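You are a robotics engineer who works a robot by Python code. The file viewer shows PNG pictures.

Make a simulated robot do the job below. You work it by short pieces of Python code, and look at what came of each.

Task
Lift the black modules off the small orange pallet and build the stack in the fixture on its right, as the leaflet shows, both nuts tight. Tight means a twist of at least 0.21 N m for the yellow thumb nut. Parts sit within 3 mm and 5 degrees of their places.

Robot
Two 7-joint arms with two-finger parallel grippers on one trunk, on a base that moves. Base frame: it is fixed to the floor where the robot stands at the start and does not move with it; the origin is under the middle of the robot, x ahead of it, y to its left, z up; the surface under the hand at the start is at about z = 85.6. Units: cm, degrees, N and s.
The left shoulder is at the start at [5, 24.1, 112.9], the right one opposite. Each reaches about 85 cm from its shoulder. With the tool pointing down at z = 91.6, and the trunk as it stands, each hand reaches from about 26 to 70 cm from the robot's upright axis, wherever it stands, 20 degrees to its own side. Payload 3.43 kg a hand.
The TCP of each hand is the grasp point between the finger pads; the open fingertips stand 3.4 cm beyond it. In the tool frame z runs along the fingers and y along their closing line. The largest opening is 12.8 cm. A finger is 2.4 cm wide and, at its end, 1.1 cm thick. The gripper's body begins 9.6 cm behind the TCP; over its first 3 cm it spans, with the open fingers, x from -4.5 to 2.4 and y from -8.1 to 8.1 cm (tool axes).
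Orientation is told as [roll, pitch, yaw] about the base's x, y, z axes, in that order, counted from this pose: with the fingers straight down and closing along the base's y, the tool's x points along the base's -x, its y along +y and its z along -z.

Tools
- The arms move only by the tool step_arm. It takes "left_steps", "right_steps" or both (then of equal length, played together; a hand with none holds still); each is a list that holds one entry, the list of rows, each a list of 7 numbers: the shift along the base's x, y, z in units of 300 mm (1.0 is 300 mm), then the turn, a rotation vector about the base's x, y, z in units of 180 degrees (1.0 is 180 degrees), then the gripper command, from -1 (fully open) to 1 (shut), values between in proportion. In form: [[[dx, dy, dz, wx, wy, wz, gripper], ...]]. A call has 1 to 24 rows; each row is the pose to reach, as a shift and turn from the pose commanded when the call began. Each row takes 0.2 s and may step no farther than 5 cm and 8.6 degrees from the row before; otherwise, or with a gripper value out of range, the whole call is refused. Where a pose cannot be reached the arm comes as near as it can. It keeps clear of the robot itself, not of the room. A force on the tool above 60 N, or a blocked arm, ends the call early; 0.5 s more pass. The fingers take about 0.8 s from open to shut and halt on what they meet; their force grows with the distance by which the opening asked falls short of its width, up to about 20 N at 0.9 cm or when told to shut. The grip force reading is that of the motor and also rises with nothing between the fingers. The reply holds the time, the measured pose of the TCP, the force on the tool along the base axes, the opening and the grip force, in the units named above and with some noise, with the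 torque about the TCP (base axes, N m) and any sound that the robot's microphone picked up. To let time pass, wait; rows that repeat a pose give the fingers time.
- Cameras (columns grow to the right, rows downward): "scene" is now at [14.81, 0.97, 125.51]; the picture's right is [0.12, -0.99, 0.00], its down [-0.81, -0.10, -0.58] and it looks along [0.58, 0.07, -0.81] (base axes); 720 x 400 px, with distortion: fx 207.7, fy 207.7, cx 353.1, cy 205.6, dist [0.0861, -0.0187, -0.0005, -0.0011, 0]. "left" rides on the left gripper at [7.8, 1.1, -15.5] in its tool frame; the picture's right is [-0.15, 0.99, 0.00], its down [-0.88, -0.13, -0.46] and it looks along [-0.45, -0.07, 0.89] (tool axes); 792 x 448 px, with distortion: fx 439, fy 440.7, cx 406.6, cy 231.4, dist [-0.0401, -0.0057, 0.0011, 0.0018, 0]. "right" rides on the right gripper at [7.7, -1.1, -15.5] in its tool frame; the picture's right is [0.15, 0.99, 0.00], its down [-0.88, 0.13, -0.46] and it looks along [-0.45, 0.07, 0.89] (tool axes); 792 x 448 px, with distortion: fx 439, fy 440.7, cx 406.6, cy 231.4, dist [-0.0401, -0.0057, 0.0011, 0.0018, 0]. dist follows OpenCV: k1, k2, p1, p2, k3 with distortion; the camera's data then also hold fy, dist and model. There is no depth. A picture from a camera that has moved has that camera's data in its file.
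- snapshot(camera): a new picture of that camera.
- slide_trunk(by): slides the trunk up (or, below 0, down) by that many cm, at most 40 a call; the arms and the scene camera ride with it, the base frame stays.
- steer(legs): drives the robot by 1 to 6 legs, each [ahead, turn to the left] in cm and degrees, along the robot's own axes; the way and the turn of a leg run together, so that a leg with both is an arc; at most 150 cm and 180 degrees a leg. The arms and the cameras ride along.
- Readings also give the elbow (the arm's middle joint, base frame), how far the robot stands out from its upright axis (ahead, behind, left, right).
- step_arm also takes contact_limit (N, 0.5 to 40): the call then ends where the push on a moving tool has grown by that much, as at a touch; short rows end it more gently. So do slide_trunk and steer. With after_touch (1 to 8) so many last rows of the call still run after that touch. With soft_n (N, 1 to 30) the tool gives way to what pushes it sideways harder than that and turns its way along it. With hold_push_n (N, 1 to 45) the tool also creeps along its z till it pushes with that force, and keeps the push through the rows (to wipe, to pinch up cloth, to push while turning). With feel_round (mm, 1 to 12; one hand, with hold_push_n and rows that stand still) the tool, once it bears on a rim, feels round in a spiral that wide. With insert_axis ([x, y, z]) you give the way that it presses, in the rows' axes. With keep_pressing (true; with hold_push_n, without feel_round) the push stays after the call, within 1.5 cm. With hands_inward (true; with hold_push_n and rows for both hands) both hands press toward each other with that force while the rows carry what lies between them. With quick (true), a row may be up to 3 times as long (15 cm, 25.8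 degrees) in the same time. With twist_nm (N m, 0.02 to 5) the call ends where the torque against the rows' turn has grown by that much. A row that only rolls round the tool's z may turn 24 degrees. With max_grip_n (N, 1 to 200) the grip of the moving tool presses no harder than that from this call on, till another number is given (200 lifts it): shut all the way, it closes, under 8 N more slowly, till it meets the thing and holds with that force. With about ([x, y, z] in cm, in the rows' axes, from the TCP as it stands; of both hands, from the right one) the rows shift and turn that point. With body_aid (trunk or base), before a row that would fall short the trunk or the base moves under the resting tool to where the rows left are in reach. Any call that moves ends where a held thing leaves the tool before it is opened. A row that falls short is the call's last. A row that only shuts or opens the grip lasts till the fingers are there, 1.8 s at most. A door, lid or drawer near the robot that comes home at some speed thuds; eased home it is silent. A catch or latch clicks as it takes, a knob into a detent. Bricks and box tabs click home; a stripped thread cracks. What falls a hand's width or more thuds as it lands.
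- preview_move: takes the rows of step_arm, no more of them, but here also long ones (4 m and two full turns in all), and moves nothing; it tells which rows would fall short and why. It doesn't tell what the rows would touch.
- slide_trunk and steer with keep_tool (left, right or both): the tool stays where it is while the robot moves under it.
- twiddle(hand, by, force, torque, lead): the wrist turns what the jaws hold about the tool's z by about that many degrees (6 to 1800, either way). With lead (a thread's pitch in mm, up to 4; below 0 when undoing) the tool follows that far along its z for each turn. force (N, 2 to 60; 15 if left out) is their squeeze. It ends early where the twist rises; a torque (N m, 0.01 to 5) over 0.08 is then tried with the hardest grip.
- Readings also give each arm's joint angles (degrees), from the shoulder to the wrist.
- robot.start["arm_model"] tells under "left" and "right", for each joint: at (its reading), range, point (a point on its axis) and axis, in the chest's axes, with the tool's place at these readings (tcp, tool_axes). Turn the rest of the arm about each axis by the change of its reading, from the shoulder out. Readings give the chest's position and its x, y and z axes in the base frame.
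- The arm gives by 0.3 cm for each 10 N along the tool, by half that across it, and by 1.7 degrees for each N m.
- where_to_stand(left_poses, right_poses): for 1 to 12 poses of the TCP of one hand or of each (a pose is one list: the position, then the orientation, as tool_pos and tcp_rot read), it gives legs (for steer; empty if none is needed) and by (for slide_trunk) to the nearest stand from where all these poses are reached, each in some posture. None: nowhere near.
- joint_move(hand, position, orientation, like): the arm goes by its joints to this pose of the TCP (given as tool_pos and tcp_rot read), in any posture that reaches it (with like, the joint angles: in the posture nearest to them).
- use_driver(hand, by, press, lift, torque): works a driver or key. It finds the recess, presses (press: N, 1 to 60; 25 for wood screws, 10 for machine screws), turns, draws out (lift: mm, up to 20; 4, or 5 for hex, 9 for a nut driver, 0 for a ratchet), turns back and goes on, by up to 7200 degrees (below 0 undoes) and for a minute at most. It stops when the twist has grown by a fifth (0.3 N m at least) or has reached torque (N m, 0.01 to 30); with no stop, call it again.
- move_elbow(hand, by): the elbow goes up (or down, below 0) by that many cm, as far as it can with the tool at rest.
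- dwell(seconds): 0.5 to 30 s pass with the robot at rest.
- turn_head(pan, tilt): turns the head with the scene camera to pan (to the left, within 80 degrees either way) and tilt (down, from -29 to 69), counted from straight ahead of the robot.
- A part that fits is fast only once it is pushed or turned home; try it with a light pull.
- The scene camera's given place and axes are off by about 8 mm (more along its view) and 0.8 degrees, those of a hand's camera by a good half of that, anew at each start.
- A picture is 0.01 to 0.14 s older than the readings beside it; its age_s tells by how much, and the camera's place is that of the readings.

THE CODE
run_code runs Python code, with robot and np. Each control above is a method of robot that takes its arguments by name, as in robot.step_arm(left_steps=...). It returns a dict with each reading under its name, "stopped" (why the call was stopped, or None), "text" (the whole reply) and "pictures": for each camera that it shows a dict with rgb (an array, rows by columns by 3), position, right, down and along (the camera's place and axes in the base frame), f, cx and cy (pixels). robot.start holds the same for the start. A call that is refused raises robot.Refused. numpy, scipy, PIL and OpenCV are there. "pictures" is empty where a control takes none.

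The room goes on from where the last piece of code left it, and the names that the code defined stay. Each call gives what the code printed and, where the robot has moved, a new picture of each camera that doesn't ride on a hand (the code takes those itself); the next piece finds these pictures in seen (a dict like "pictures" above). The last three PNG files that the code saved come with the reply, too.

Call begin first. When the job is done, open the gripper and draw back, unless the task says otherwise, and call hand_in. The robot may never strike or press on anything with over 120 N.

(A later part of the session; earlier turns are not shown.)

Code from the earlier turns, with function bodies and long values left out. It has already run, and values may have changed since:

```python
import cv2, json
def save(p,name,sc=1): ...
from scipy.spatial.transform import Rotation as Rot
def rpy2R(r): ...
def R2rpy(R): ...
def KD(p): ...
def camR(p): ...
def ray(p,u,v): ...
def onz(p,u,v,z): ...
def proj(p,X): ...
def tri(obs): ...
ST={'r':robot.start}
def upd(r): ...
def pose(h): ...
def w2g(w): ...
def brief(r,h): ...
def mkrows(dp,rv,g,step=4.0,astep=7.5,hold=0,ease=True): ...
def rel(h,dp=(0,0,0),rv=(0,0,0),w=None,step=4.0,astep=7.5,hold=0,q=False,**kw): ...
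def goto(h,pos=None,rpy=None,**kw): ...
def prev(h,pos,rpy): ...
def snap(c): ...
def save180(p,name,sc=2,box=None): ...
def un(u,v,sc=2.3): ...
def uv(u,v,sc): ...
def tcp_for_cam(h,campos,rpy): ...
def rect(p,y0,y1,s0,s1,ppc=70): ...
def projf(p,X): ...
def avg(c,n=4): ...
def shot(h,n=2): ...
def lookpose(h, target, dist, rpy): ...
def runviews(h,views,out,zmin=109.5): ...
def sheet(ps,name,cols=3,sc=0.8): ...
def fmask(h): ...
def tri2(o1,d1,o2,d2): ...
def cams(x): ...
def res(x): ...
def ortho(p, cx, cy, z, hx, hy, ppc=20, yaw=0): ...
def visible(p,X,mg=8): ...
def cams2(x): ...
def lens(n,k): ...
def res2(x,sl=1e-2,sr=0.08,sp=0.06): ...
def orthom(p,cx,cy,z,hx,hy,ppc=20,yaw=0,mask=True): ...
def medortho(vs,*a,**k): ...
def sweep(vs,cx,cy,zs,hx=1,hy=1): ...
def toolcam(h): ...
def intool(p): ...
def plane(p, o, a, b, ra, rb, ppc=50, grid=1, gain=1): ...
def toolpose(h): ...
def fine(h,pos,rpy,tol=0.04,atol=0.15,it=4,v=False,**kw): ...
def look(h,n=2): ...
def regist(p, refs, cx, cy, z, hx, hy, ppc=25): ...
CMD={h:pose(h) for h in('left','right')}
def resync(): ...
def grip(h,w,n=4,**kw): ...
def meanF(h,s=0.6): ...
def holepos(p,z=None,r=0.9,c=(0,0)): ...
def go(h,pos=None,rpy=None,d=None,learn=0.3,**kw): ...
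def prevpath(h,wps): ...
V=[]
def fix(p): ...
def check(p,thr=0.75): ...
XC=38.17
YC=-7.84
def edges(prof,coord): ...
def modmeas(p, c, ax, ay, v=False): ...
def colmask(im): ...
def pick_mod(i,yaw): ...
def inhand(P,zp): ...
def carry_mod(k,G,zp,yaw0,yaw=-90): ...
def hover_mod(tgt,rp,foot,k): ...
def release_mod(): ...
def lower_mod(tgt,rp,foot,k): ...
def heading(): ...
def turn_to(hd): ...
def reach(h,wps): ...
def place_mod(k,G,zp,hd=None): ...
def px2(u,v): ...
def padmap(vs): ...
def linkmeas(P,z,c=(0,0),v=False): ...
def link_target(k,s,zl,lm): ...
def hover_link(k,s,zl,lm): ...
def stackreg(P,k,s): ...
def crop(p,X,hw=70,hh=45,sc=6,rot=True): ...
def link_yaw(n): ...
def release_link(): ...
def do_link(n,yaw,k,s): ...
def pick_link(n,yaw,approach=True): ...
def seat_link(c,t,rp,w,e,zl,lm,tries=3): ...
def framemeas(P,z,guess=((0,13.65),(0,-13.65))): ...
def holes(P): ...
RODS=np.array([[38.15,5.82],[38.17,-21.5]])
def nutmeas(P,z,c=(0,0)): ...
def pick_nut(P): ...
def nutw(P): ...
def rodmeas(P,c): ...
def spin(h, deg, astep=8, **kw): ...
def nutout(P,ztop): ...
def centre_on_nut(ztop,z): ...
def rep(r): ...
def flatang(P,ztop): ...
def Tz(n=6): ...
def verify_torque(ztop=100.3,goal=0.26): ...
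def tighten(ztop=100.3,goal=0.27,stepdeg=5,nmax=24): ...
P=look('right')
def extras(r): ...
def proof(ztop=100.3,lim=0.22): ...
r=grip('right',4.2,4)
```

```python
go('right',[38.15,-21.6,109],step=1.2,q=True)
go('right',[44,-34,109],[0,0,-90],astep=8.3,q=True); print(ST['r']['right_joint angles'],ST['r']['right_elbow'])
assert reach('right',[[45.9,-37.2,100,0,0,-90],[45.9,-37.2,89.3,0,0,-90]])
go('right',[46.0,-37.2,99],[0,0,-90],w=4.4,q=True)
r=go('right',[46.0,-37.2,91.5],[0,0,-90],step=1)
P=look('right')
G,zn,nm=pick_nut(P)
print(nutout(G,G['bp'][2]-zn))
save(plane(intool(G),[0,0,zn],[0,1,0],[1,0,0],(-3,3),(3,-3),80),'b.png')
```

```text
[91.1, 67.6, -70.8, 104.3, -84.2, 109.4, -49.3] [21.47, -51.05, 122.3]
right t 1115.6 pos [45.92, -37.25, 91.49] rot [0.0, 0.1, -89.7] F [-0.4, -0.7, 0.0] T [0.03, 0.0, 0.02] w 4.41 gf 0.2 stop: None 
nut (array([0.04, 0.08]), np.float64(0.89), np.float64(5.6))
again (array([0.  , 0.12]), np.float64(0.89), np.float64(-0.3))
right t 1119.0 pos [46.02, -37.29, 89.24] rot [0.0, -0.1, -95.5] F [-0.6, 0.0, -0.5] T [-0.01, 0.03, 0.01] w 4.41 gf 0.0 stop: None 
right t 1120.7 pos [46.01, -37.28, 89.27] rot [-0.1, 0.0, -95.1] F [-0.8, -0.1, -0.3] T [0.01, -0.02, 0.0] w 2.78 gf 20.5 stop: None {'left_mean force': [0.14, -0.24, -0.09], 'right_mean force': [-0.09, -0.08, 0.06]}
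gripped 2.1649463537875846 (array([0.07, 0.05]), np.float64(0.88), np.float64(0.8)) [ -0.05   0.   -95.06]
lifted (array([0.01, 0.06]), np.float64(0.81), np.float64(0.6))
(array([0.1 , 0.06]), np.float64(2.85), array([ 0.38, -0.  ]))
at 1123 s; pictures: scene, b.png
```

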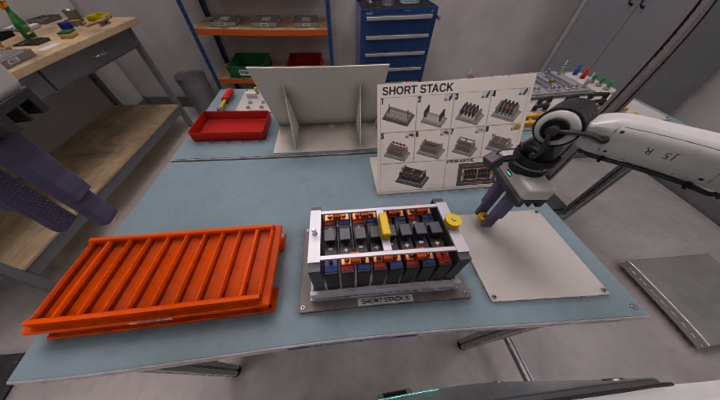

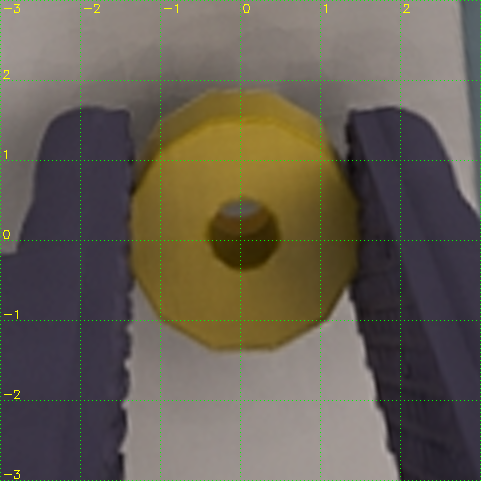

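```python
nm=np.array([0.07,0.05])
go('left',[36,38,115],[0,0,0],q=True)
go('right',[None,None,109],step=2.5,q=True)
t=[RODS[0][0]+0.07,RODS[0][1]-0.05]
assert reach('right',[[*t,110,0,0,0],[*t,102,0,0,0]])
r=go('right',[*t,110],[0,0,0],astep=8.3); print(r['right_joint angles'],[v for k,v in r.items() if 'allow' in k])
P1=look('right'); e1=rodmeas(P1,RODS[0]); print(e1,nutw(P1)); check(P1)
go('right',[*t,104.9],[0,0,0],step=0.5)
P=look('right'); print(nutw(P)); e=check(P)
print('regs',regist(P,[P1],38.2,-7.8,100.85,3,1.2),regist(P,[P1],38.2+2.55,-3.15,96.35,0.6,0.6),regist(P,[P1],38.2-2.55,-0.05,96.35,0.6,0.6))
sheet([P1,P],'a.png',1,1.4)
```

```text
right t 1128.6 pos [38.25, 5.84, 109.8] rot [0.2, 0.2, 0.2] F [0.0, -0.8, 0.8] T [0.02, -0.01, -0.03] w 2.78 gf 20.3 stop: None 
[100.6, 6.5, -80.0, 92.5, -78.6, 100.3, -89.0] [[300.0, -80.0]]
[0.03 0.21 0.77] [ 38.13   5.99 106.21]
   rodL [0.03 0.21 0.77]
right t 1131.5 pos [38.33, 5.68, 105.03] rot [0.2, 0.2, -0.1] F [0.8, 0.0, -0.4] T [-0.01, 0.05, -0.02] w 2.78 gf 20.3 stop: None 
[ 38.25   5.83 101.4 ]
regs [ 0.07 -0.16  0.88] None [ 0.04 -0.14  0.98]
at 1132 s; pictures: scene, a.png
```

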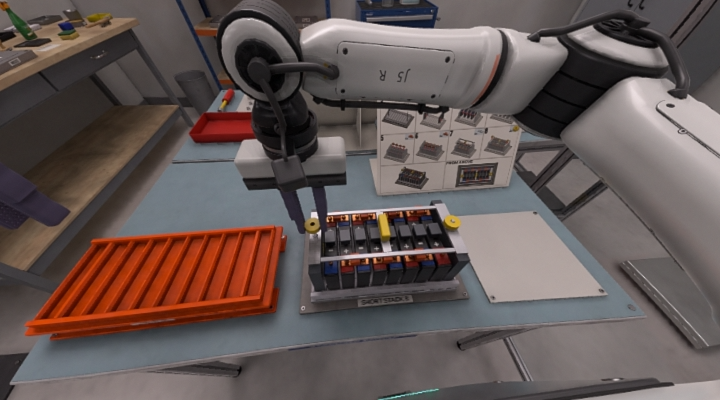

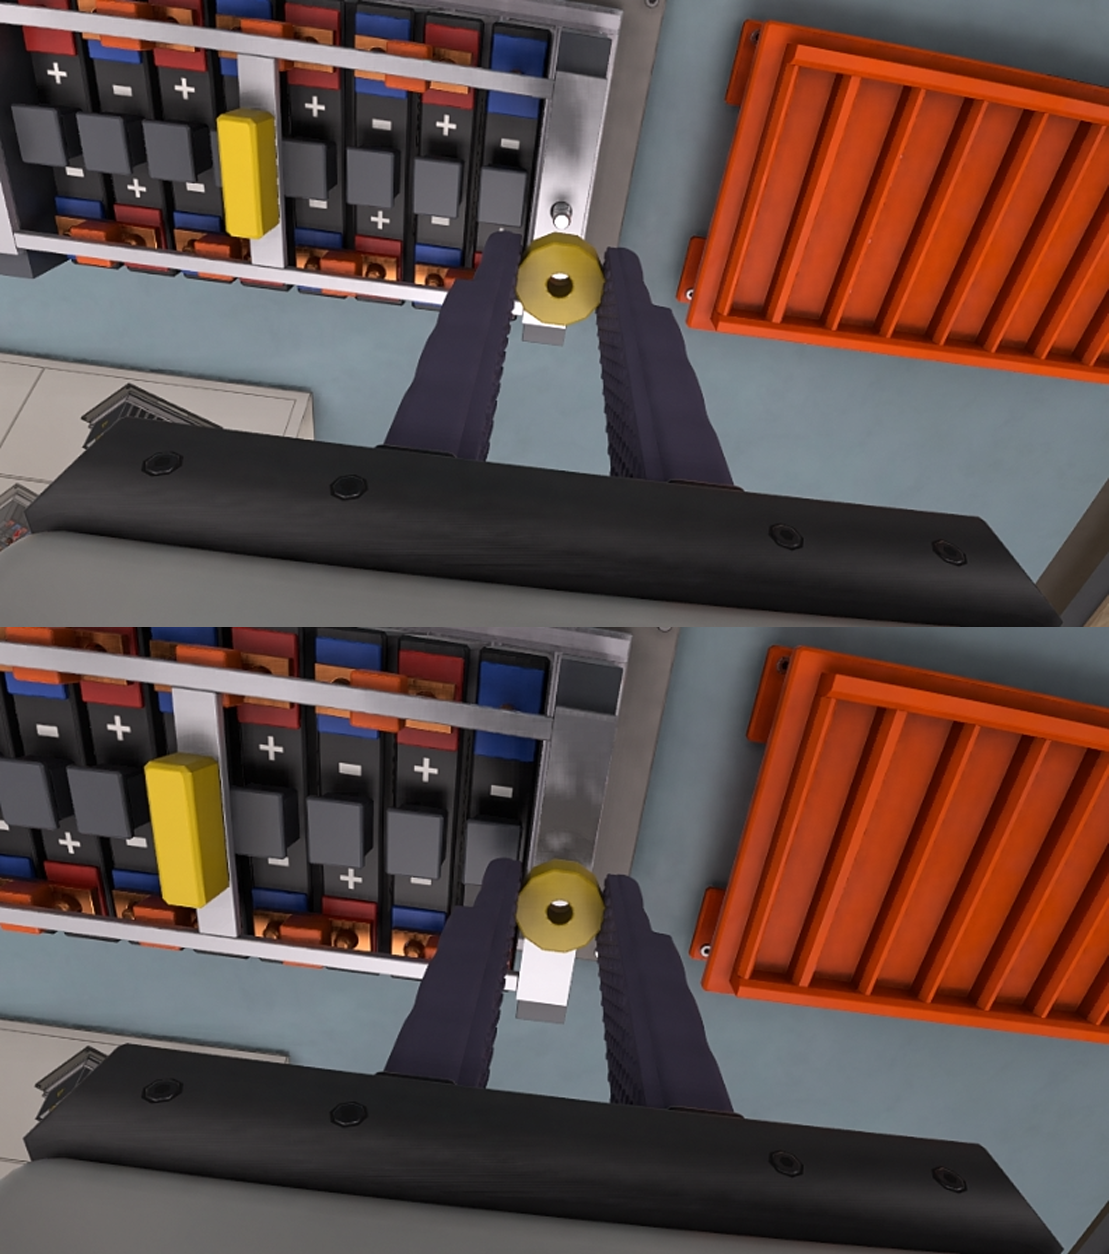

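```python
r=go('right',[None,None,102.3],step=0.1,contact_limit=4,learn=0)
P=look('right'); print(nutw(P),meanF('right'))
save(crop(P,nutw(P),80,60,5,False),'a.png')
```

```text
right t 1137.6 pos [38.17, 5.88, 103.05] rot [0.2, 0.2, -0.1] F [-0.3, 0.6, 0.0] T [0.03, -0.01, 0.01] w 2.78 gf 20.7 stop: stopped in row 10 (right hand): the force on the tool changed by as much as was asked; the commanded pose now lies on the row's line, as far along as the tool got 
[38.19  5.97 99.39] (array([ 0.18,  2.76, -0.38]), array([ 0.01, -0.01,  0.03]))
at 1139 s; pictures: scene, a.png
```

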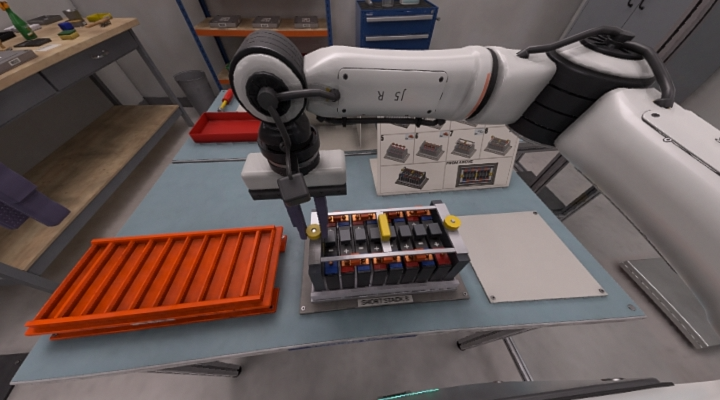

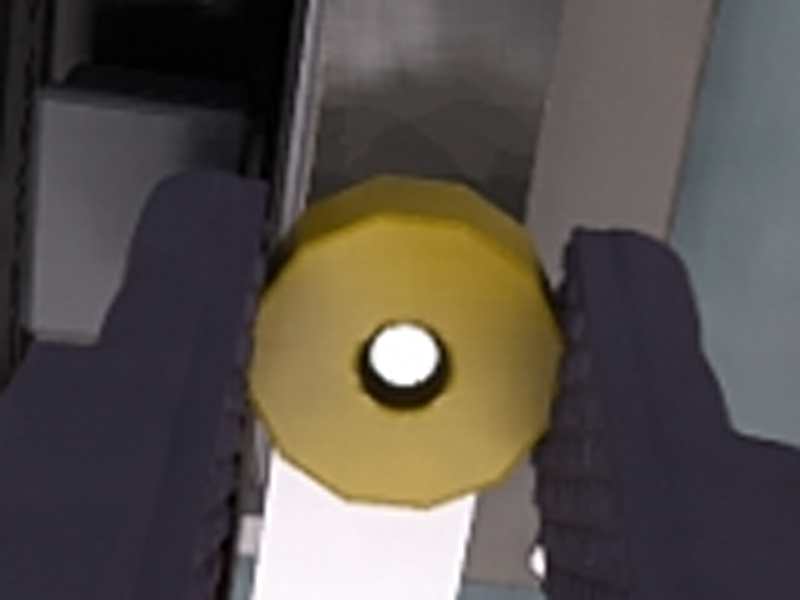

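```python
for i in range(2):
    r=spin('right',135,hold_push_n=3,twist_nm=0.15)
    if r['stopped']: break
print(extras(r),meanF('right'))
k=0
for i in range(4):
    r=go('right',d=[0,0,0.1],step=0.05,learn=0,q=True); k+=1; F=meanF('right'); print(pose('right')[0],F)
    if F[0][2]<-2.5: break
P=look('right'); save(crop(P,nutw(P),80,60,5,False),'a.png')
```

```text
right t 1142.5 pos [38.18, 5.64, 103.02] rot [-0.3, -0.1, -135.3] F [-1.8, 0.8, 2.5] T [-0.03, -0.04, 0.04] w 2.74 gf 20.3 stop: None 
right t 1146.4 pos [38.32, 5.94, 102.95] rot [0.4, -0.4, 89.5] F [-2.8, 3.0, 4.2] T [0.14, -0.13, 0.04] w 2.72 gf 19.9 stop: None 
{'stopped': None} (array([-2.38,  2.47,  2.54]), array([ 0.16, -0.06, -0.02]))
[ 38.31   5.94 102.95] (array([-2.62,  2.28,  0.82]), array([ 0.18, -0.15,  0.  ]))
[ 38.3    5.94 102.95] (array([-2.56,  2.6 , -1.53]), array([ 0.19, -0.27, -0.01]))
[ 38.31   5.94 102.95] (array([-2.37,  2.87, -3.78]), array([ 0.21, -0.21, -0.02]))
at 1151 s; pictures: scene, a.png
```

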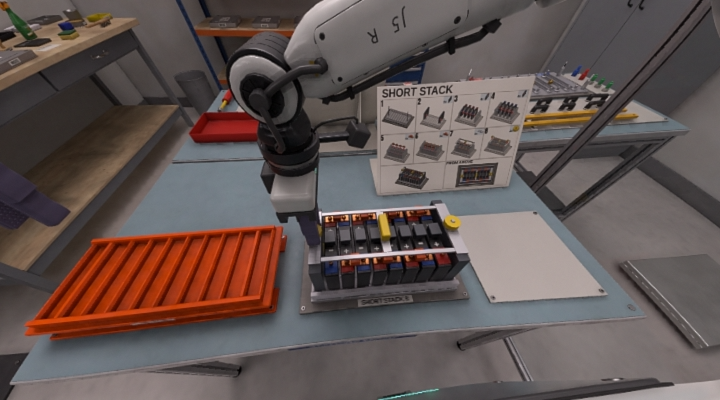

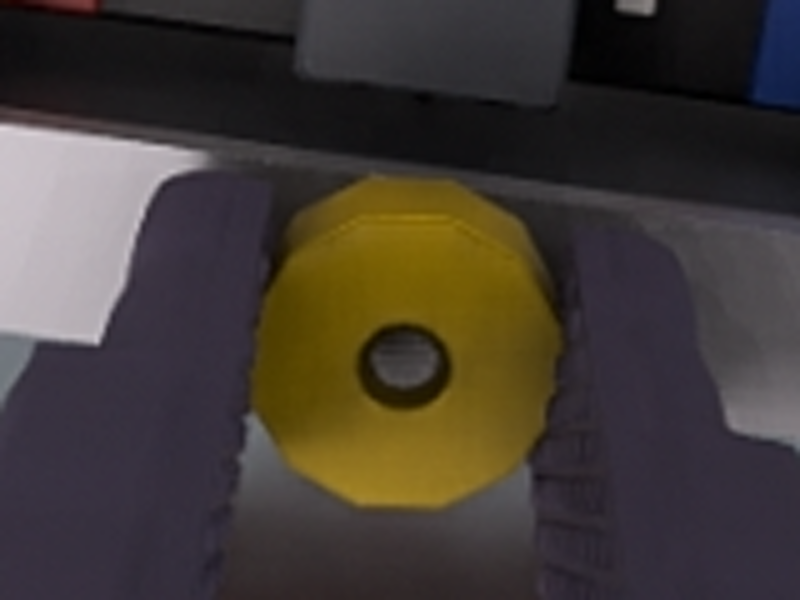

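```python
go('right',d=[0,0,-0.15],learn=0,q=True)
grip('right',4.0,4)
spin('right',-135,astep=12); spin('right',-135,astep=12)
centre_on_nut(100.72,103.1)
r=upd(robot.twiddle(hand='right',by=720,lead=1.25,force=15,torque=0.3)); resync(); rep(r)
if not r['stopped']:
    centre_on_nut(100.5,102.85)
    r=upd(robot.twiddle(hand='right',by=1080,lead=1.25,force=15,torque=0.3)); resync(); rep(r)
P=look('right'); save(crop(P,[38.2,5.85,100],80,60,5,False),'a.png')
```

```text
right t 1152.5 pos [38.17, 5.76, 102.94] rot [0.3, -0.3, 89.9] F [1.4, -0.5, 0.8] T [0.02, 0.05, 0.01] w 4.0 gf 0.1 stop: None {'left_mean force': [0.28, -0.08, -0.11], 'right_mean force': [-0.74, 0.72, -0.33]}
right t 1155.4 pos [38.07, 5.88, 103.07] rot [-0.5, 0.2, -134.8] F [-1.1, 0.1, 0.6] T [0.0, 0.01, 0.01] w 4.0 gf 0.1 stop: None 
right t 1158.2 pos [38.34, 5.73, 103.05] rot [0.3, 0.3, 0.1] F [-0.6, -0.7, -0.3] T [0.03, -0.03, -0.01] w 4.0 gf 0.1 stop: None 
nut in tool (array([0.07, 0.07]), np.float64(2.98), array([0.1, 0.1])) [ 38.34   5.75 103.06]
right t 1197.4 pos [38.13, 5.81, 102.82] rot [-0.8, -0.1, 179.7] F [0.0, 1.1, 0.2] T [0.03, 0.02, 0.0] w 4.25 gf 0.0 stop: None {'left_mean force': [0.29, 0.11, 0.21], 'right_mean force': [0.11, 0.29, -0.02]}
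['fingers rolled: 720.0', 'strokes: 5']
nut in tool (array([-0.05,  0.03]), np.float64(3.03), array([-0.05, -0.01])) [ 38.13   5.81 102.82]
right t 1241.4 pos [38.25, 5.88, 102.37] rot [-0.3, 0.4, -106.3] F [0.2, 0.6, 0.3] T [0.01, 0.01, 0.0] w 4.26 gf 0.1 stop: the twist at the wrist rose to the torque asked for {'left_mean force': [-0.2, 0.22, -0.13], 'right_mean force': [-0.07, -0.11, 0.16]}
['fingers rolled: 453.0', 'strokes: 6', 'stopped: the twist at the wrist rose to the torque asked for']
at 1242 s; pictures: scene, a.png
```

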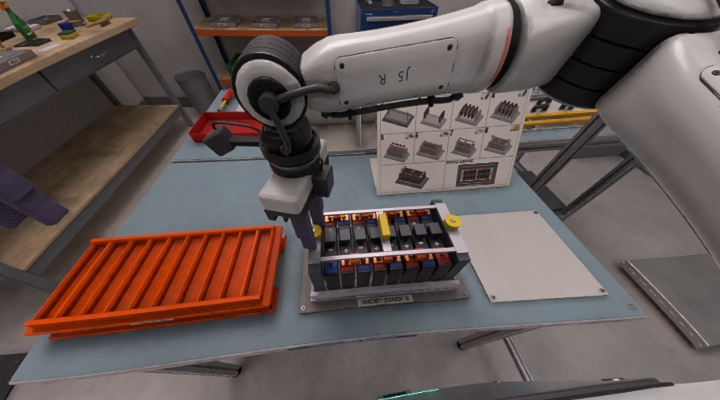

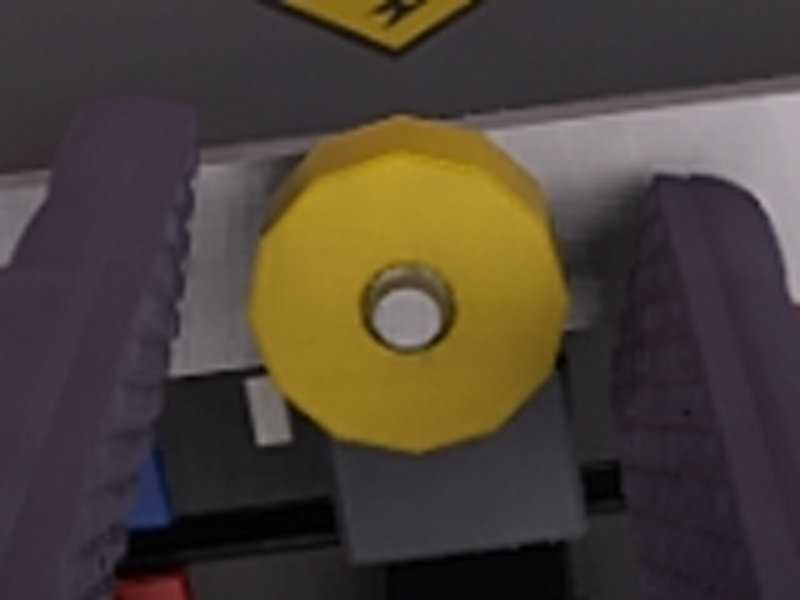

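```python
centre_on_nut(100.3,102.72)
proof(lim=0.25)
```

```text
nut in tool (array([-0.03,  0.06]), np.float64(2.95), array([-0.04,  0.05])) [ 38.25   5.88 102.36]
nut in tool (array([0.  , 0.04]), np.float64(2.95), array([0.01, 0.04])) [ 38.15   5.69 102.73]
right t 1245.1 pos [38.17, 5.68, 102.73] rot [-0.2, -0.1, -110.7] F [-0.7, -0.2, -0.6] T [0.02, 0.01, -0.01] w 3.96 gf 0.1 stop: None 
flat 2.3023832482213855 phase 6.977721192389822
right t 1249.2 pos [38.14, 5.69, 102.73] rot [-0.3, -0.1, -110.7] F [-2.0, 0.1, 0.2] T [0.0, 0.03, 0.01] w 2.82 gf 20.3 stop: None {'left_mean force': [-0.01, 0.09, -0.02], 'right_mean force': [-0.63, 0.24, -0.17]}
turned 0.5 Tz -0.055 {'stopped': 'stopped in row 3 (right hand): the torque grew by the amount asked; the commanded pose is now the measured one', 'stopped in row 3 (right hand)': 'the torque grew by the amount asked; the commanded pose is now the measured one'}
right t 1251.3 pos [38.13, 5.69, 102.73] rot [0.0, 0.1, -111.2] F [-0.7, -0.1, 0.4] T [-0.02, -0.01, 0.03] w 4.21 gf 0.1 stop: None {'left_mean force': [-0.13, -0.1, -0.02], 'right_mean force': [-0.04, 0.13, -0.03]}
phase after 6.074143272977324 before 6.977721192389822
at 1252 s; pictures: scene
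```

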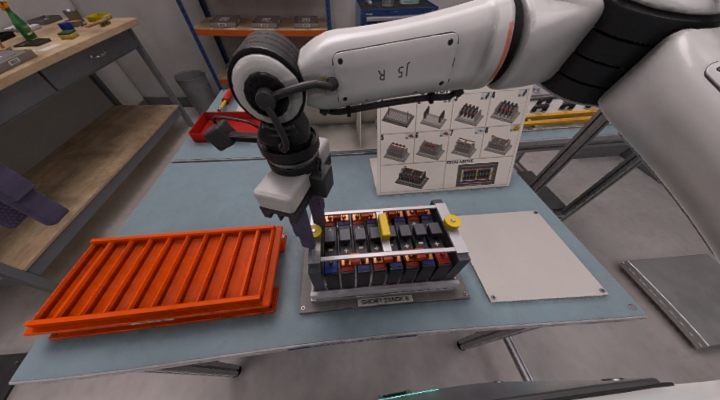

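```python
def ringprof(P,ztop,cc):
    z=P['bp'][2]-ztop; ppc=60;r=2.0
    im=plane(intool(P),[cc[0],cc[1],z],[1,0,0],[0,1,0],(-r,r),(-r,r),ppc,grid=0).astype(np.float32)
    yl=np.clip(((im[...,1]-im[...,2])/(im[...,1]+10)-0.1)/0.4,0,1)
    th=np.radians(np.arange(130,230,1.)); rr=np.linspace(1.25,1.7,46)
    m=cv2.remap(yl,((rr[None]*np.cos(th[:,None])+r)*ppc).astype(np.float32),((rr[None]*np.sin(th[:,None])+r)*ppc).astype(np.float32),cv2.INTER_LINEAR)
    R=1.25+m.sum(1)*0.01
    Xd=np.c_[np.ones(len(th)),np.cos(th),np.sin(th),np.cos(12*th),np.sin(12*th)]
    co=np.linalg.lstsq(Xd,R,rcond=None)[0]
    return (np.degrees(np.arctan2(-co[4],-co[3]))/12+15)%30-15
def study(n,stepdeg,ztop=100.3):
    P=look('right',4); cc=nutout(P,ztop)[0]; f=ringprof(P,ztop,cc)
    if abs(f)>1.5: spin('right',f)
    t0=Tz(4); grip('right',0,5)
    P=look('right',4); f0=ringprof(P,ztop,cc); y0=R2rpy(P['bR'])[2]; print('start flat',round(f0,1))
    for i in range(n):
        z=CMD['right'][1][:,2]
        r=upd(robot.step_arm(right_steps=[[[0,0,0]+[float(a) for a in z*stepdeg/180]+[1.0]]])); CMD['right']=(CMD['right'][0],Rot.from_rotvec(z*stepdeg,degrees=True).as_matrix()@CMD['right'][1])
        ts=[r['right_ft_torque'][2]-t0]; ys=[r['right_tcp_rot'][2]]; tm=r['time_s']; ex=extras(r)
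        for j in range(3):
            r=upd(robot.dwell(seconds=0.5)); ts.append(r['right_ft_torque'][2]-t0); ys.append(r['right_tcp_rot'][2]); ex.update(extras(r))
        P=look('right',3); f=ringprof(P,ztop,cc); hand=(y0-R2rpy(P['bR'])[2]+180)%360-180
        print('hand %.1f slip %.1f nut %.1f'%(hand,f0-f,hand+f-f0),np.round(ts,2),ys[0],ys[-1],r['right_grip_width'],{k:v for k,v in ex.items() if v})
        if f0-f>9 or f0-f<-9: break
    grip('right',4.2,4)
study(14,1.0)
```

```text
right t 1252.8 pos [38.13, 5.68, 102.72] rot [-0.1, 0.2, -113.3] F [-0.2, -0.5, 0.4] T [0.01, 0.0, 0.02] w 4.21 gf 0.0 stop: None 
right t 1256.2 pos [38.12, 5.69, 102.73] rot [-0.1, 0.2, -113.3] F [-0.6, -0.2, -0.1] T [-0.01, -0.01, 0.01] w 2.83 gf 20.2 stop: None {'left_mean force': [-0.08, -0.09, 0.17], 'right_mean force': [0.03, -0.06, 0.07]}
start flat 0.6
hand 0.7 slip 0.4 nut 0.3 [0.27 0.16 0.12 0.13] -113.6 -114.0 2.83 {}
hand 2.0 slip 1.7 nut 0.3 [0.3  0.14 0.1  0.09] -114.8 -115.2 2.83 {}
hand 2.8 slip 2.3 nut 0.5 [0.27 0.15 0.14 0.11] -115.7 -116.1 2.83 {}
hand 4.0 slip 3.1 nut 0.9 [0.32 0.16 0.12 0.08] -116.7 -117.2 2.83 {}
hand 4.8 slip 4.1 nut 0.7 [0.27 0.18 0.12 0.13] -117.6 -118.1 2.83 {}
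hand 6.0 slip 5.5 nut 0.4 [0.3  0.15 0.12 0.11] -118.7 -119.3 2.83 {}
hand 6.8 slip 5.4 nut 1.3 [0.31 0.12 0.09 0.12] -119.6 -120.0 2.83 {}
hand 8.0 slip 7.5 nut 0.5 [0.35 0.18 0.11 0.13] -120.6 -121.2 2.83 {}
hand 8.8 slip 8.7 nut 0.1 [0.31 0.14 0.09 0.08] -121.6 -122.0 2.83 {}
hand 9.9 slip 9.6 nut 0.3 [0.36 0.14 0.12 0.1 ] -122.7 -123.1 2.83 {}
right t 1283.3 pos [38.12, 5.69, 102.73] rot [-0.2, 0.1, -123.2] F [0.3, -0.1, 0.7] T [0.01, 0.02, 0.0] w 4.25 gf 0.1 stop: None {'left_mean force': [-0.12, -0.05, -0.1], 'right_mean force': [0.0, -0.14, 0.0]}
at 1283 s; pictures: scene
```

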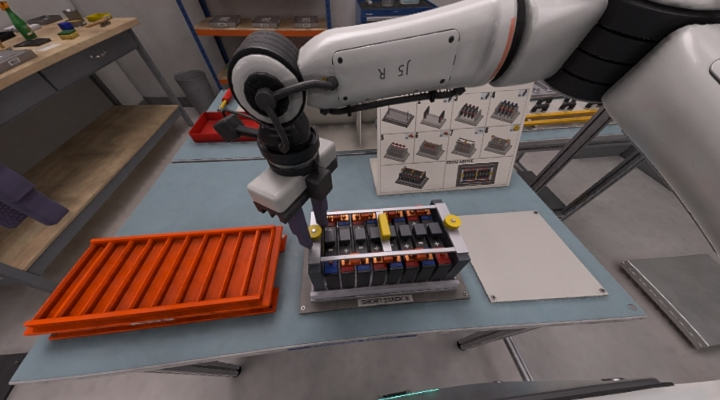

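```python
go('right',[None,None,109],step=1.2,q=True)
go('right',[38.15,-21.6,109],[0,0,-90],q=True)
r=go('right',[38.15,-21.6,105],[0,0,-90],step=0.8,q=True)
centre_on_nut(100.3,105.0)
r=go('right',[None,None,102.75],step=0.3,contact_limit=4)
centre_on_nut(100.3,102.75)
study(5,1.0)
go('right',[None,None,110],step=1.2,q=True)
```

```text
nut in tool (array([-0.11,  0.05]), np.float64(2.93), array([-0.08,  0.06])) [ 38.08 -21.57 105.15]
nut in tool (array([-0.01,  0.07]), np.float64(2.97), array([0.  , 0.08])) [ 38.1 -21.7 105.1]
right t 1291.7 pos [38.25, -21.65, 102.78] rot [0.2, 0.1, -90.2] F [-0.9, 0.1, 0.7] T [-0.02, -0.01, -0.01] w 4.25 gf 0.0 stop: None 
nut in tool (array([0.05, 0.01]), np.float64(2.95), array([0.03, 0.03])) [ 38.24 -21.64 102.77]
right t 1293.6 pos [38.26, -21.64, 102.78] rot [0.0, -0.1, -104.0] F [-0.6, -0.6, 0.5] T [0.01, -0.02, -0.01] w 4.25 gf 0.0 stop: None 
right t 1297.2 pos [38.21, -21.65, 102.76] rot [-0.1, -0.1, -103.9] F [-2.2, 0.3, 0.0] T [0.02, 0.01, -0.04] w 2.79 gf 20.2 stop: None {'left_mean force': [0.06, 0.13, -0.12], 'right_mean force': [-0.55, 0.04, 0.13]}
start flat -1.1
hand 1.0 slip 1.5 nut -0.4 [0.11 0.11 0.08 0.07] -104.7 -104.9 2.76 {}
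hand 2.1 slip 2.3 nut -0.3 [ 0.09  0.02 -0.02 -0.08] -105.9 -106.0 2.75 {}
hand 3.0 slip 3.3 nut -0.3 [ 0.04  0.02 -0.01 -0.01] -106.7 -107.0 2.76 {}
hand 4.0 slip 4.8 nut -0.7 [ 0.04 -0.    0.01 -0.02] -107.9 -108.0 2.69 {}
hand 4.9 slip 5.5 nut -0.6 [0.21 0.16 0.09 0.11] -108.6 -108.9 2.69 {}
right t 1311.2 pos [38.28, -21.68, 102.76] rot [0.2, -0.1, -108.7] F [-0.7, -0.1, 0.5] T [0.0, 0.02, 0.02] w 4.24 gf 0.1 stop: None {'left_mean force': [-0.07, 0.0, 0.35], 'right_mean force': [-0.81, 0.04, 0.25]}
at 1313 s; pictures: scene
```

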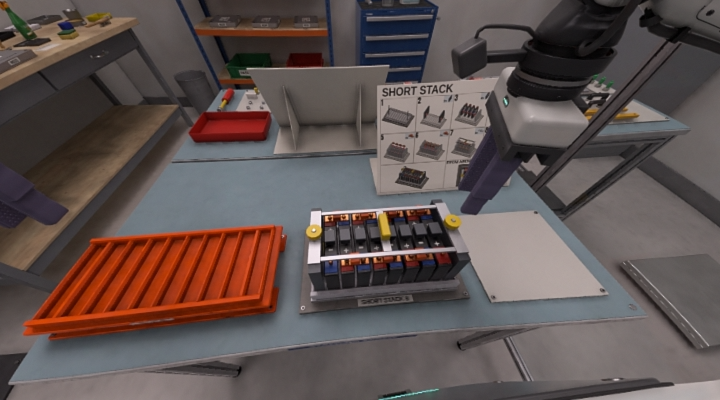

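```python
go('right',[38.17,-21.64,105],[0,0,-108.7],step=0.8,q=True)
r=go('right',[None,None,102.75],step=0.3,contact_limit=4)
centre_on_nut(100.3,102.75)
P=look('right',4); cc=nutout(P,100.3)[0]
t0=Tz(4); grip('right',0,5)
P=look('right',4); f0=ringprof(P,100.3,cc); y0=R2rpy(P['bR'])[2]; print(f0)
for i in range(6):
    z=CMD['right'][1][:,2]
    r=upd(robot.step_arm(right_steps=[[[0,0,0]+[float(a) for a in z*1.2/180]+[1.0]]])); CMD['right']=(CMD['right'][0],Rot.from_rotvec(z*1.2,degrees=True).as_matrix()@CMD['right'][1])
    t=r['right_ft_torque'][2]-t0
    P=look('right',3); f=ringprof(P,100.3,cc); hand=y0-R2rpy(P['bR'])[2]
    print('hand %.1f slip %.1f nut %.1f torque %.2f'%(hand,f0-f,hand+f-f0,t),r['right_grip_width'],extras(r))
grip('right',4.2,4)
go('right',[None,None,110],step=1.2,q=True)
```

```text
right t 1316.8 pos [38.05, -21.68, 102.81] rot [0.2, -0.1, -108.7] F [0.6, 0.0, -0.3] T [0.01, -0.01, 0.0] w 4.24 gf 0.0 stop: None 
nut in tool (array([0.05, 0.05]), np.float64(2.93), array([0.07, 0.07])) [ 38.05 -21.69 102.82]
right t 1321.2 pos [38.17, -21.65, 102.67] rot [-0.3, -0.3, -108.8] F [-0.5, -0.5, 0.4] T [0.0, -0.06, 0.04] w 2.72 gf 20.2 stop: None {'left_mean force': [0.13, 0.1, 0.07], 'right_mean force': [-0.21, -0.01, -0.14]}
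-5.107180677277093
hand 0.7 slip 0.5 nut 0.2 torque 0.24 2.72 {'stopped': None}
hand 1.9 slip 1.5 nut 0.4 torque 0.30 2.72 {'stopped': None}
hand 3.2 slip 2.3 nut 0.9 torque 0.21 2.71 {'stopped': None}
hand 4.3 slip 2.0 nut 2.3 torque 0.35 2.71 {'stopped': None}
hand 5.5 slip 2.3 nut 3.1 torque 0.40 2.71 {'stopped': None}
hand 6.8 slip 3.3 nut 3.5 torque 0.38 2.71 {'stopped': None}
right t 1329.7 pos [38.15, -21.64, 102.67] rot [-0.2, -0.1, -116.1] F [-0.1, 0.4, 0.3] T [0.0, 0.01, -0.01] w 4.22 gf 0.1 stop: None {'left_mean force': [0.06, -0.03, -0.05], 'right_mean force': [0.15, -0.01, -0.4]}
at 1332 s; pictures: scene
```

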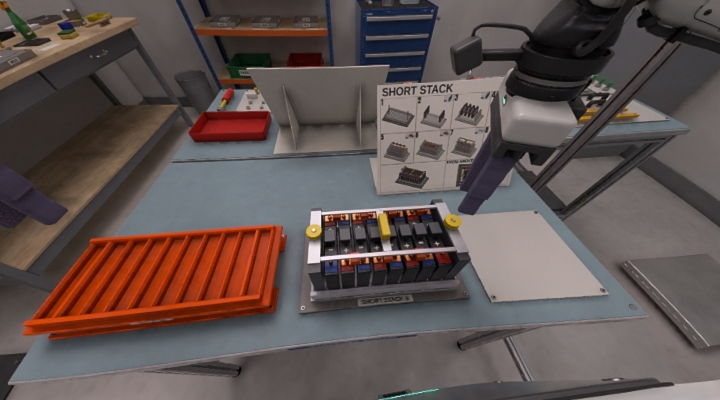

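```python
FI=[]
for pos,rp_ in [([38,-10,114],[0,0,-30]),([40,-8,114],[0,12,0]),([38,-2,113],[0,5,0]),([38,-15,113],[0,5,0])]:
    go('right',pos,rp_,w=12.8,q=True); FI.append(look('right',3))
go('right',[36,-40,113],[0,0,0],q=True)
if reach('right',[[36,-38,108,55,0,0]]):
    go('right',[36,-38,108],[55,0,0],q=True); PS=look('right',3)
save(medortho(FI,XC,YC,98.0,10,18,42),'a.png')
save180(FI[1],'b.png',2)
save(np.ascontiguousarray(np.rot90(PS['rgb'][20:330,250:650],1)),'c.png',3)
print('nut tops',sweep(FI,38.15,5.82,np.arange(99.6,101.2,0.05),1.6,1.6),sweep(FI,38.17,-21.5,np.arange(99.6,101.2,0.05),1.6,1.6))
```

```text
nut tops (np.float64(100.05), np.float32(0.78), 2) (np.float64(99.7), np.float32(nan), 1)
at 1345 s; pictures: scene, a.png, b.png, c.png
```

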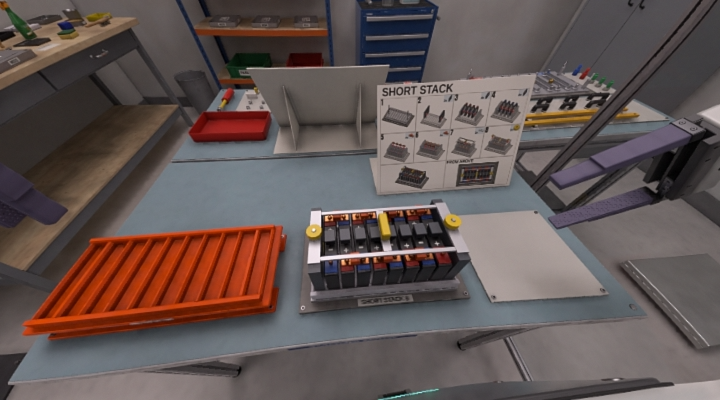

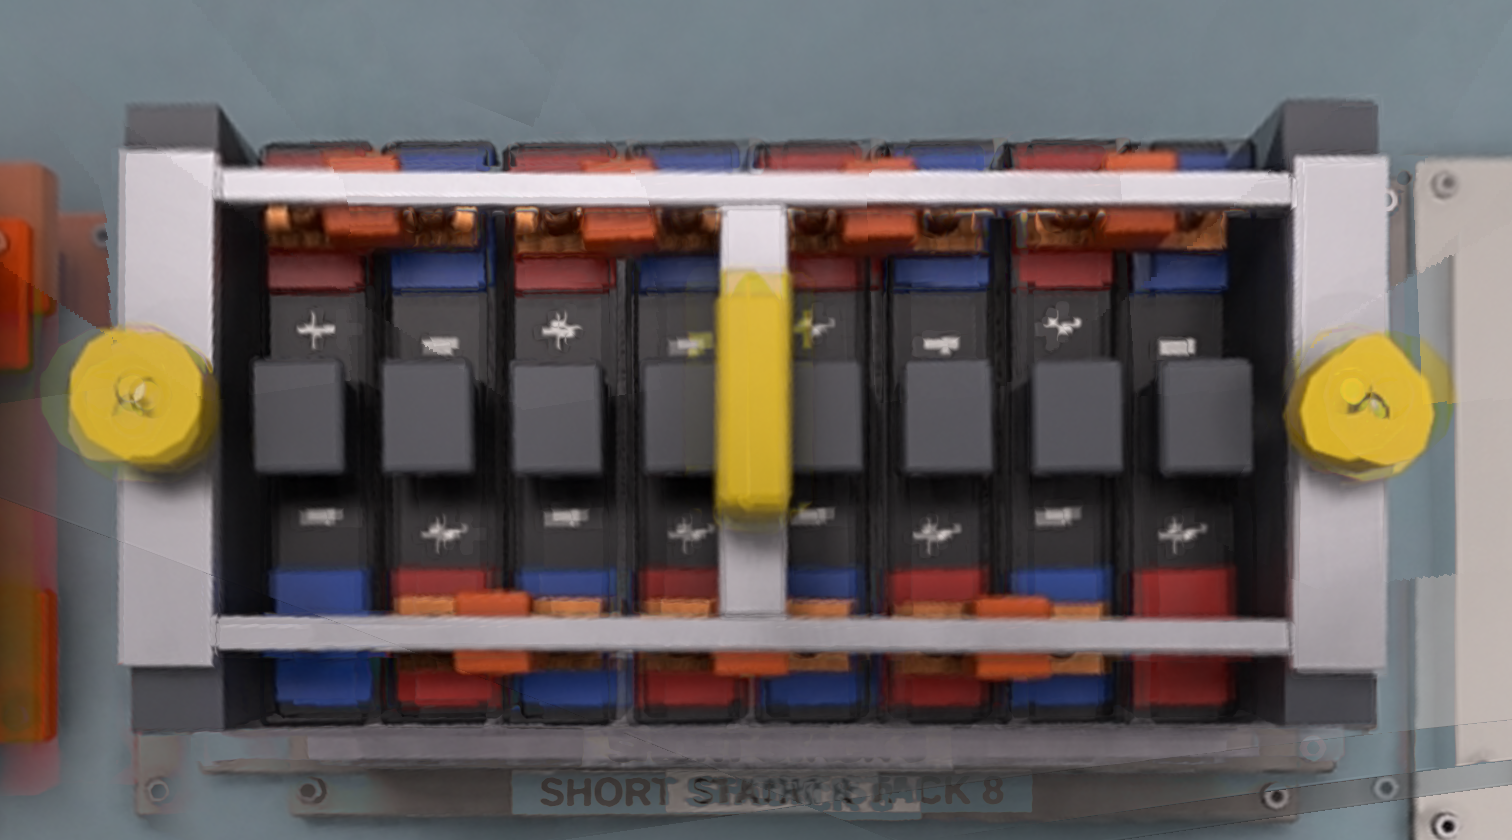

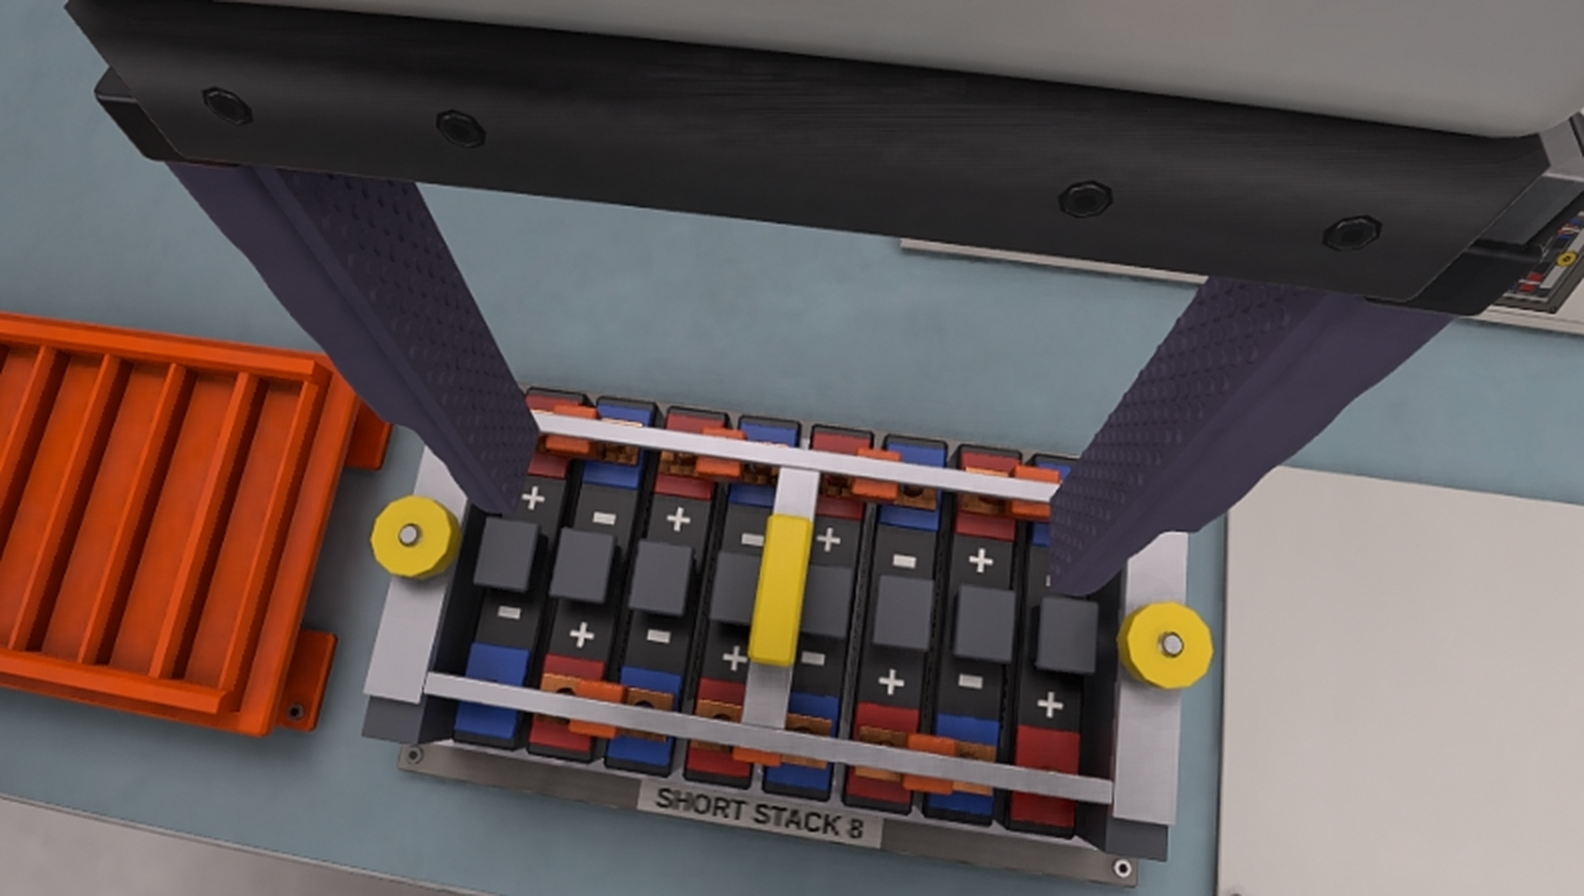

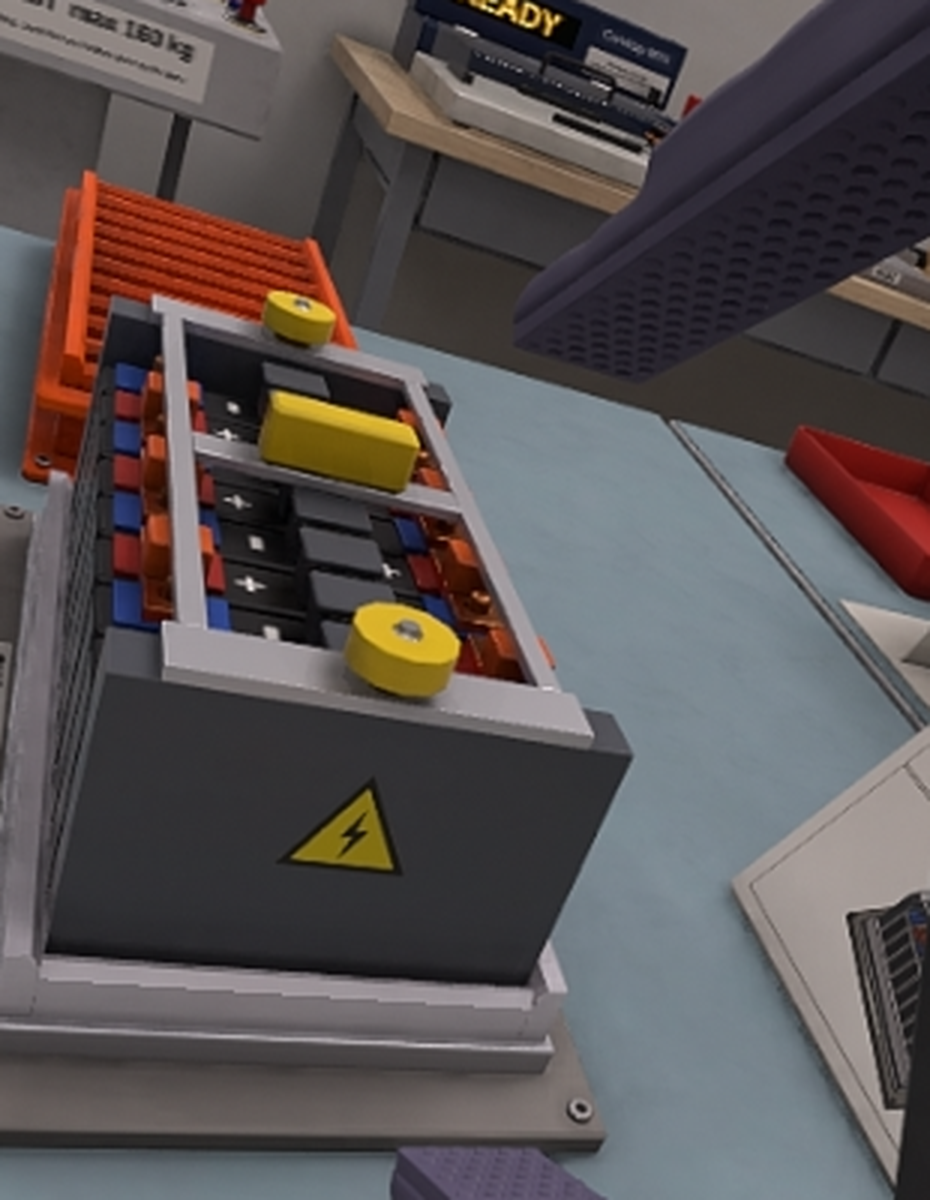

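```python
if reach('right',[[38,-37,101,80,0,0]]):
    r=go('right',[38,-37,101],[80,0,0],w=9,step=2,contact_limit=10); PS=look('right',4)
    save(plane(PS,[0,-22.6,0],[1,0,0],[0,0,1],(30,46),(103,96),90,grid=0,gain=1.3),'a.png')
go('right',[36,-42,112],[45,0,0],q=True)
go('right',[34,-42,118],[0,0,-20],w=12.8)
go('left',[36,38,118],[0,0,0],w=12.8,hold=4)
```

```text
right hand would fall short: row 1 (row 1: joint 3, 7 at its end (1 is at the shoulder); short by 6.3 cm and 22.0 degrees; another posture of the arm reaches the last pose; with body_aid the robot looks for a place from which the rows are in reach)
right t 1347.7 pos [34.7, -41.9, 116.5] rot [9.6, 1.4, -15.8] F [0.1, 0.3, 0.5] T [0.01, 0.0, 0.02] w 12.8 gf 0.1 stop: None 
!! OFF [ 0.7  0.1 -1.5] [ 9.57 -1.62  4.07]
['right hand out of reach, approached as far as the arm can: row 6 (row 6: joint 1, 6 at its end (1 is at the shoulder); short by 0.6 cm and 3.0 degrees)']
left t 1348.8 pos [35.96, 37.91, 118.01] rot [0.0, -0.2, 0.2] F [-0.8, -0.1, 0.2] T [0.01, -0.01, -0.03] w 12.79 gf 0.0 stop: None {'left_mean force': [-0.22, -0.12, 0.15], 'right_mean force': [0.17, 0.13, -0.1]}
at 1349 s; pictures: scene
```

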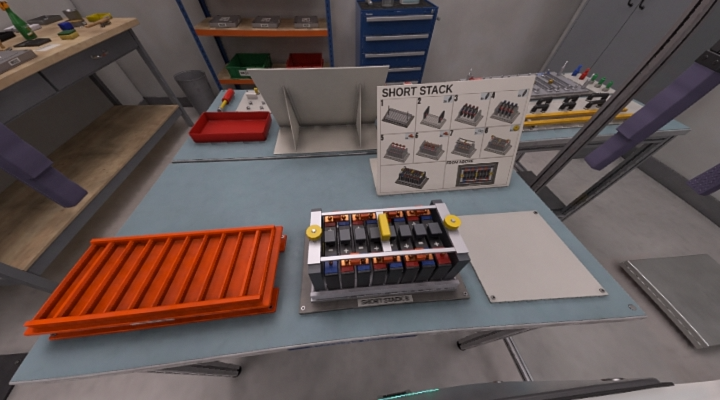

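```python
e=regist(PS,V,38.17,-21.5,100.65,.36,.36); print(e)
a=plane(PS,[0,-22.95,0],[1,0,0],[0,0,1],(35,41),(102,97),110,grid=0.5,gain=1.3)
b=plane(PS,[0,-22.6,0],[1,0,0],[0,0,1],(31,37),(102,97),110,grid=0.5,gain=1.3)
c=plane(PS,[0,4.37,0],[1,0,0],[0,0,1],(35.5,40.5),(102,97),110,grid=0.5,gain=1.3)
save(np.hstack([a,b,c]),'a.png')
```

```text
[-0.64  0.8   0.57]
at 1349 s; pictures: a.png
```

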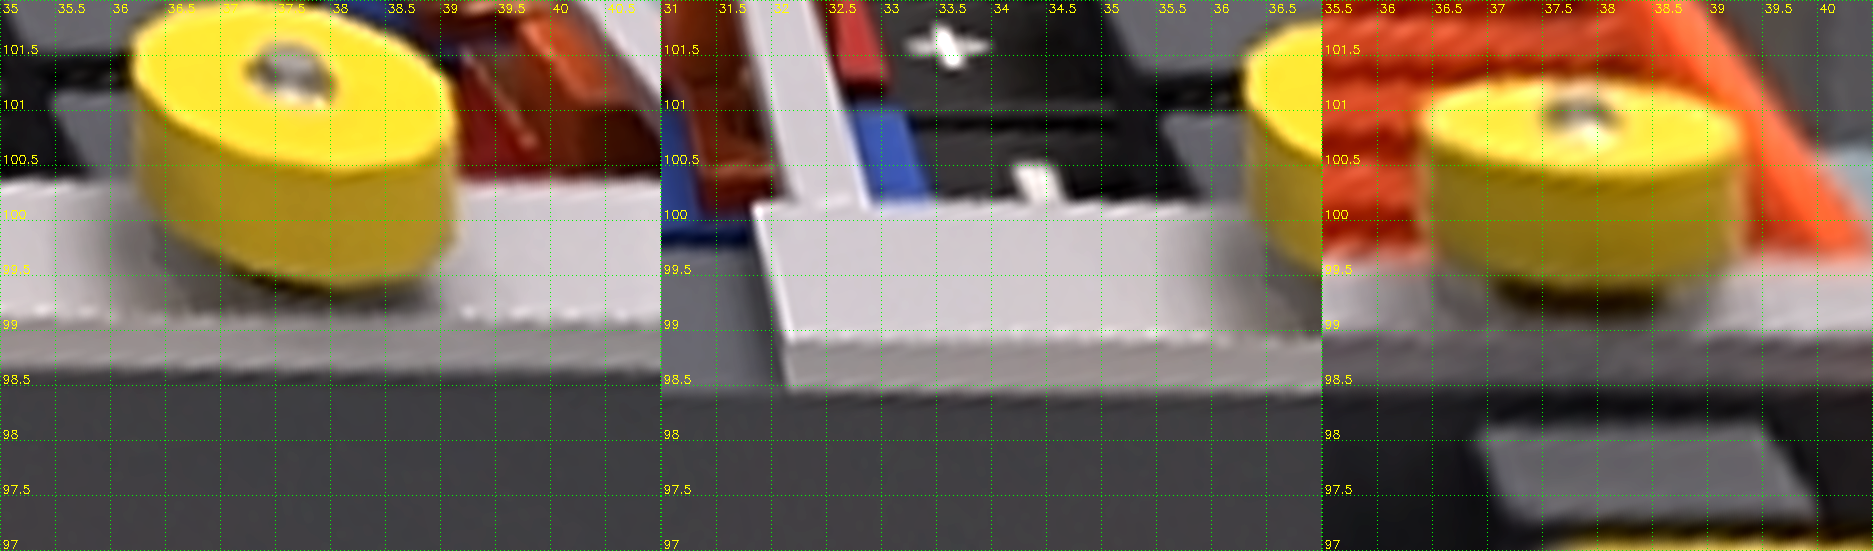

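Request:
hand_in()

```text
Handed in.
```

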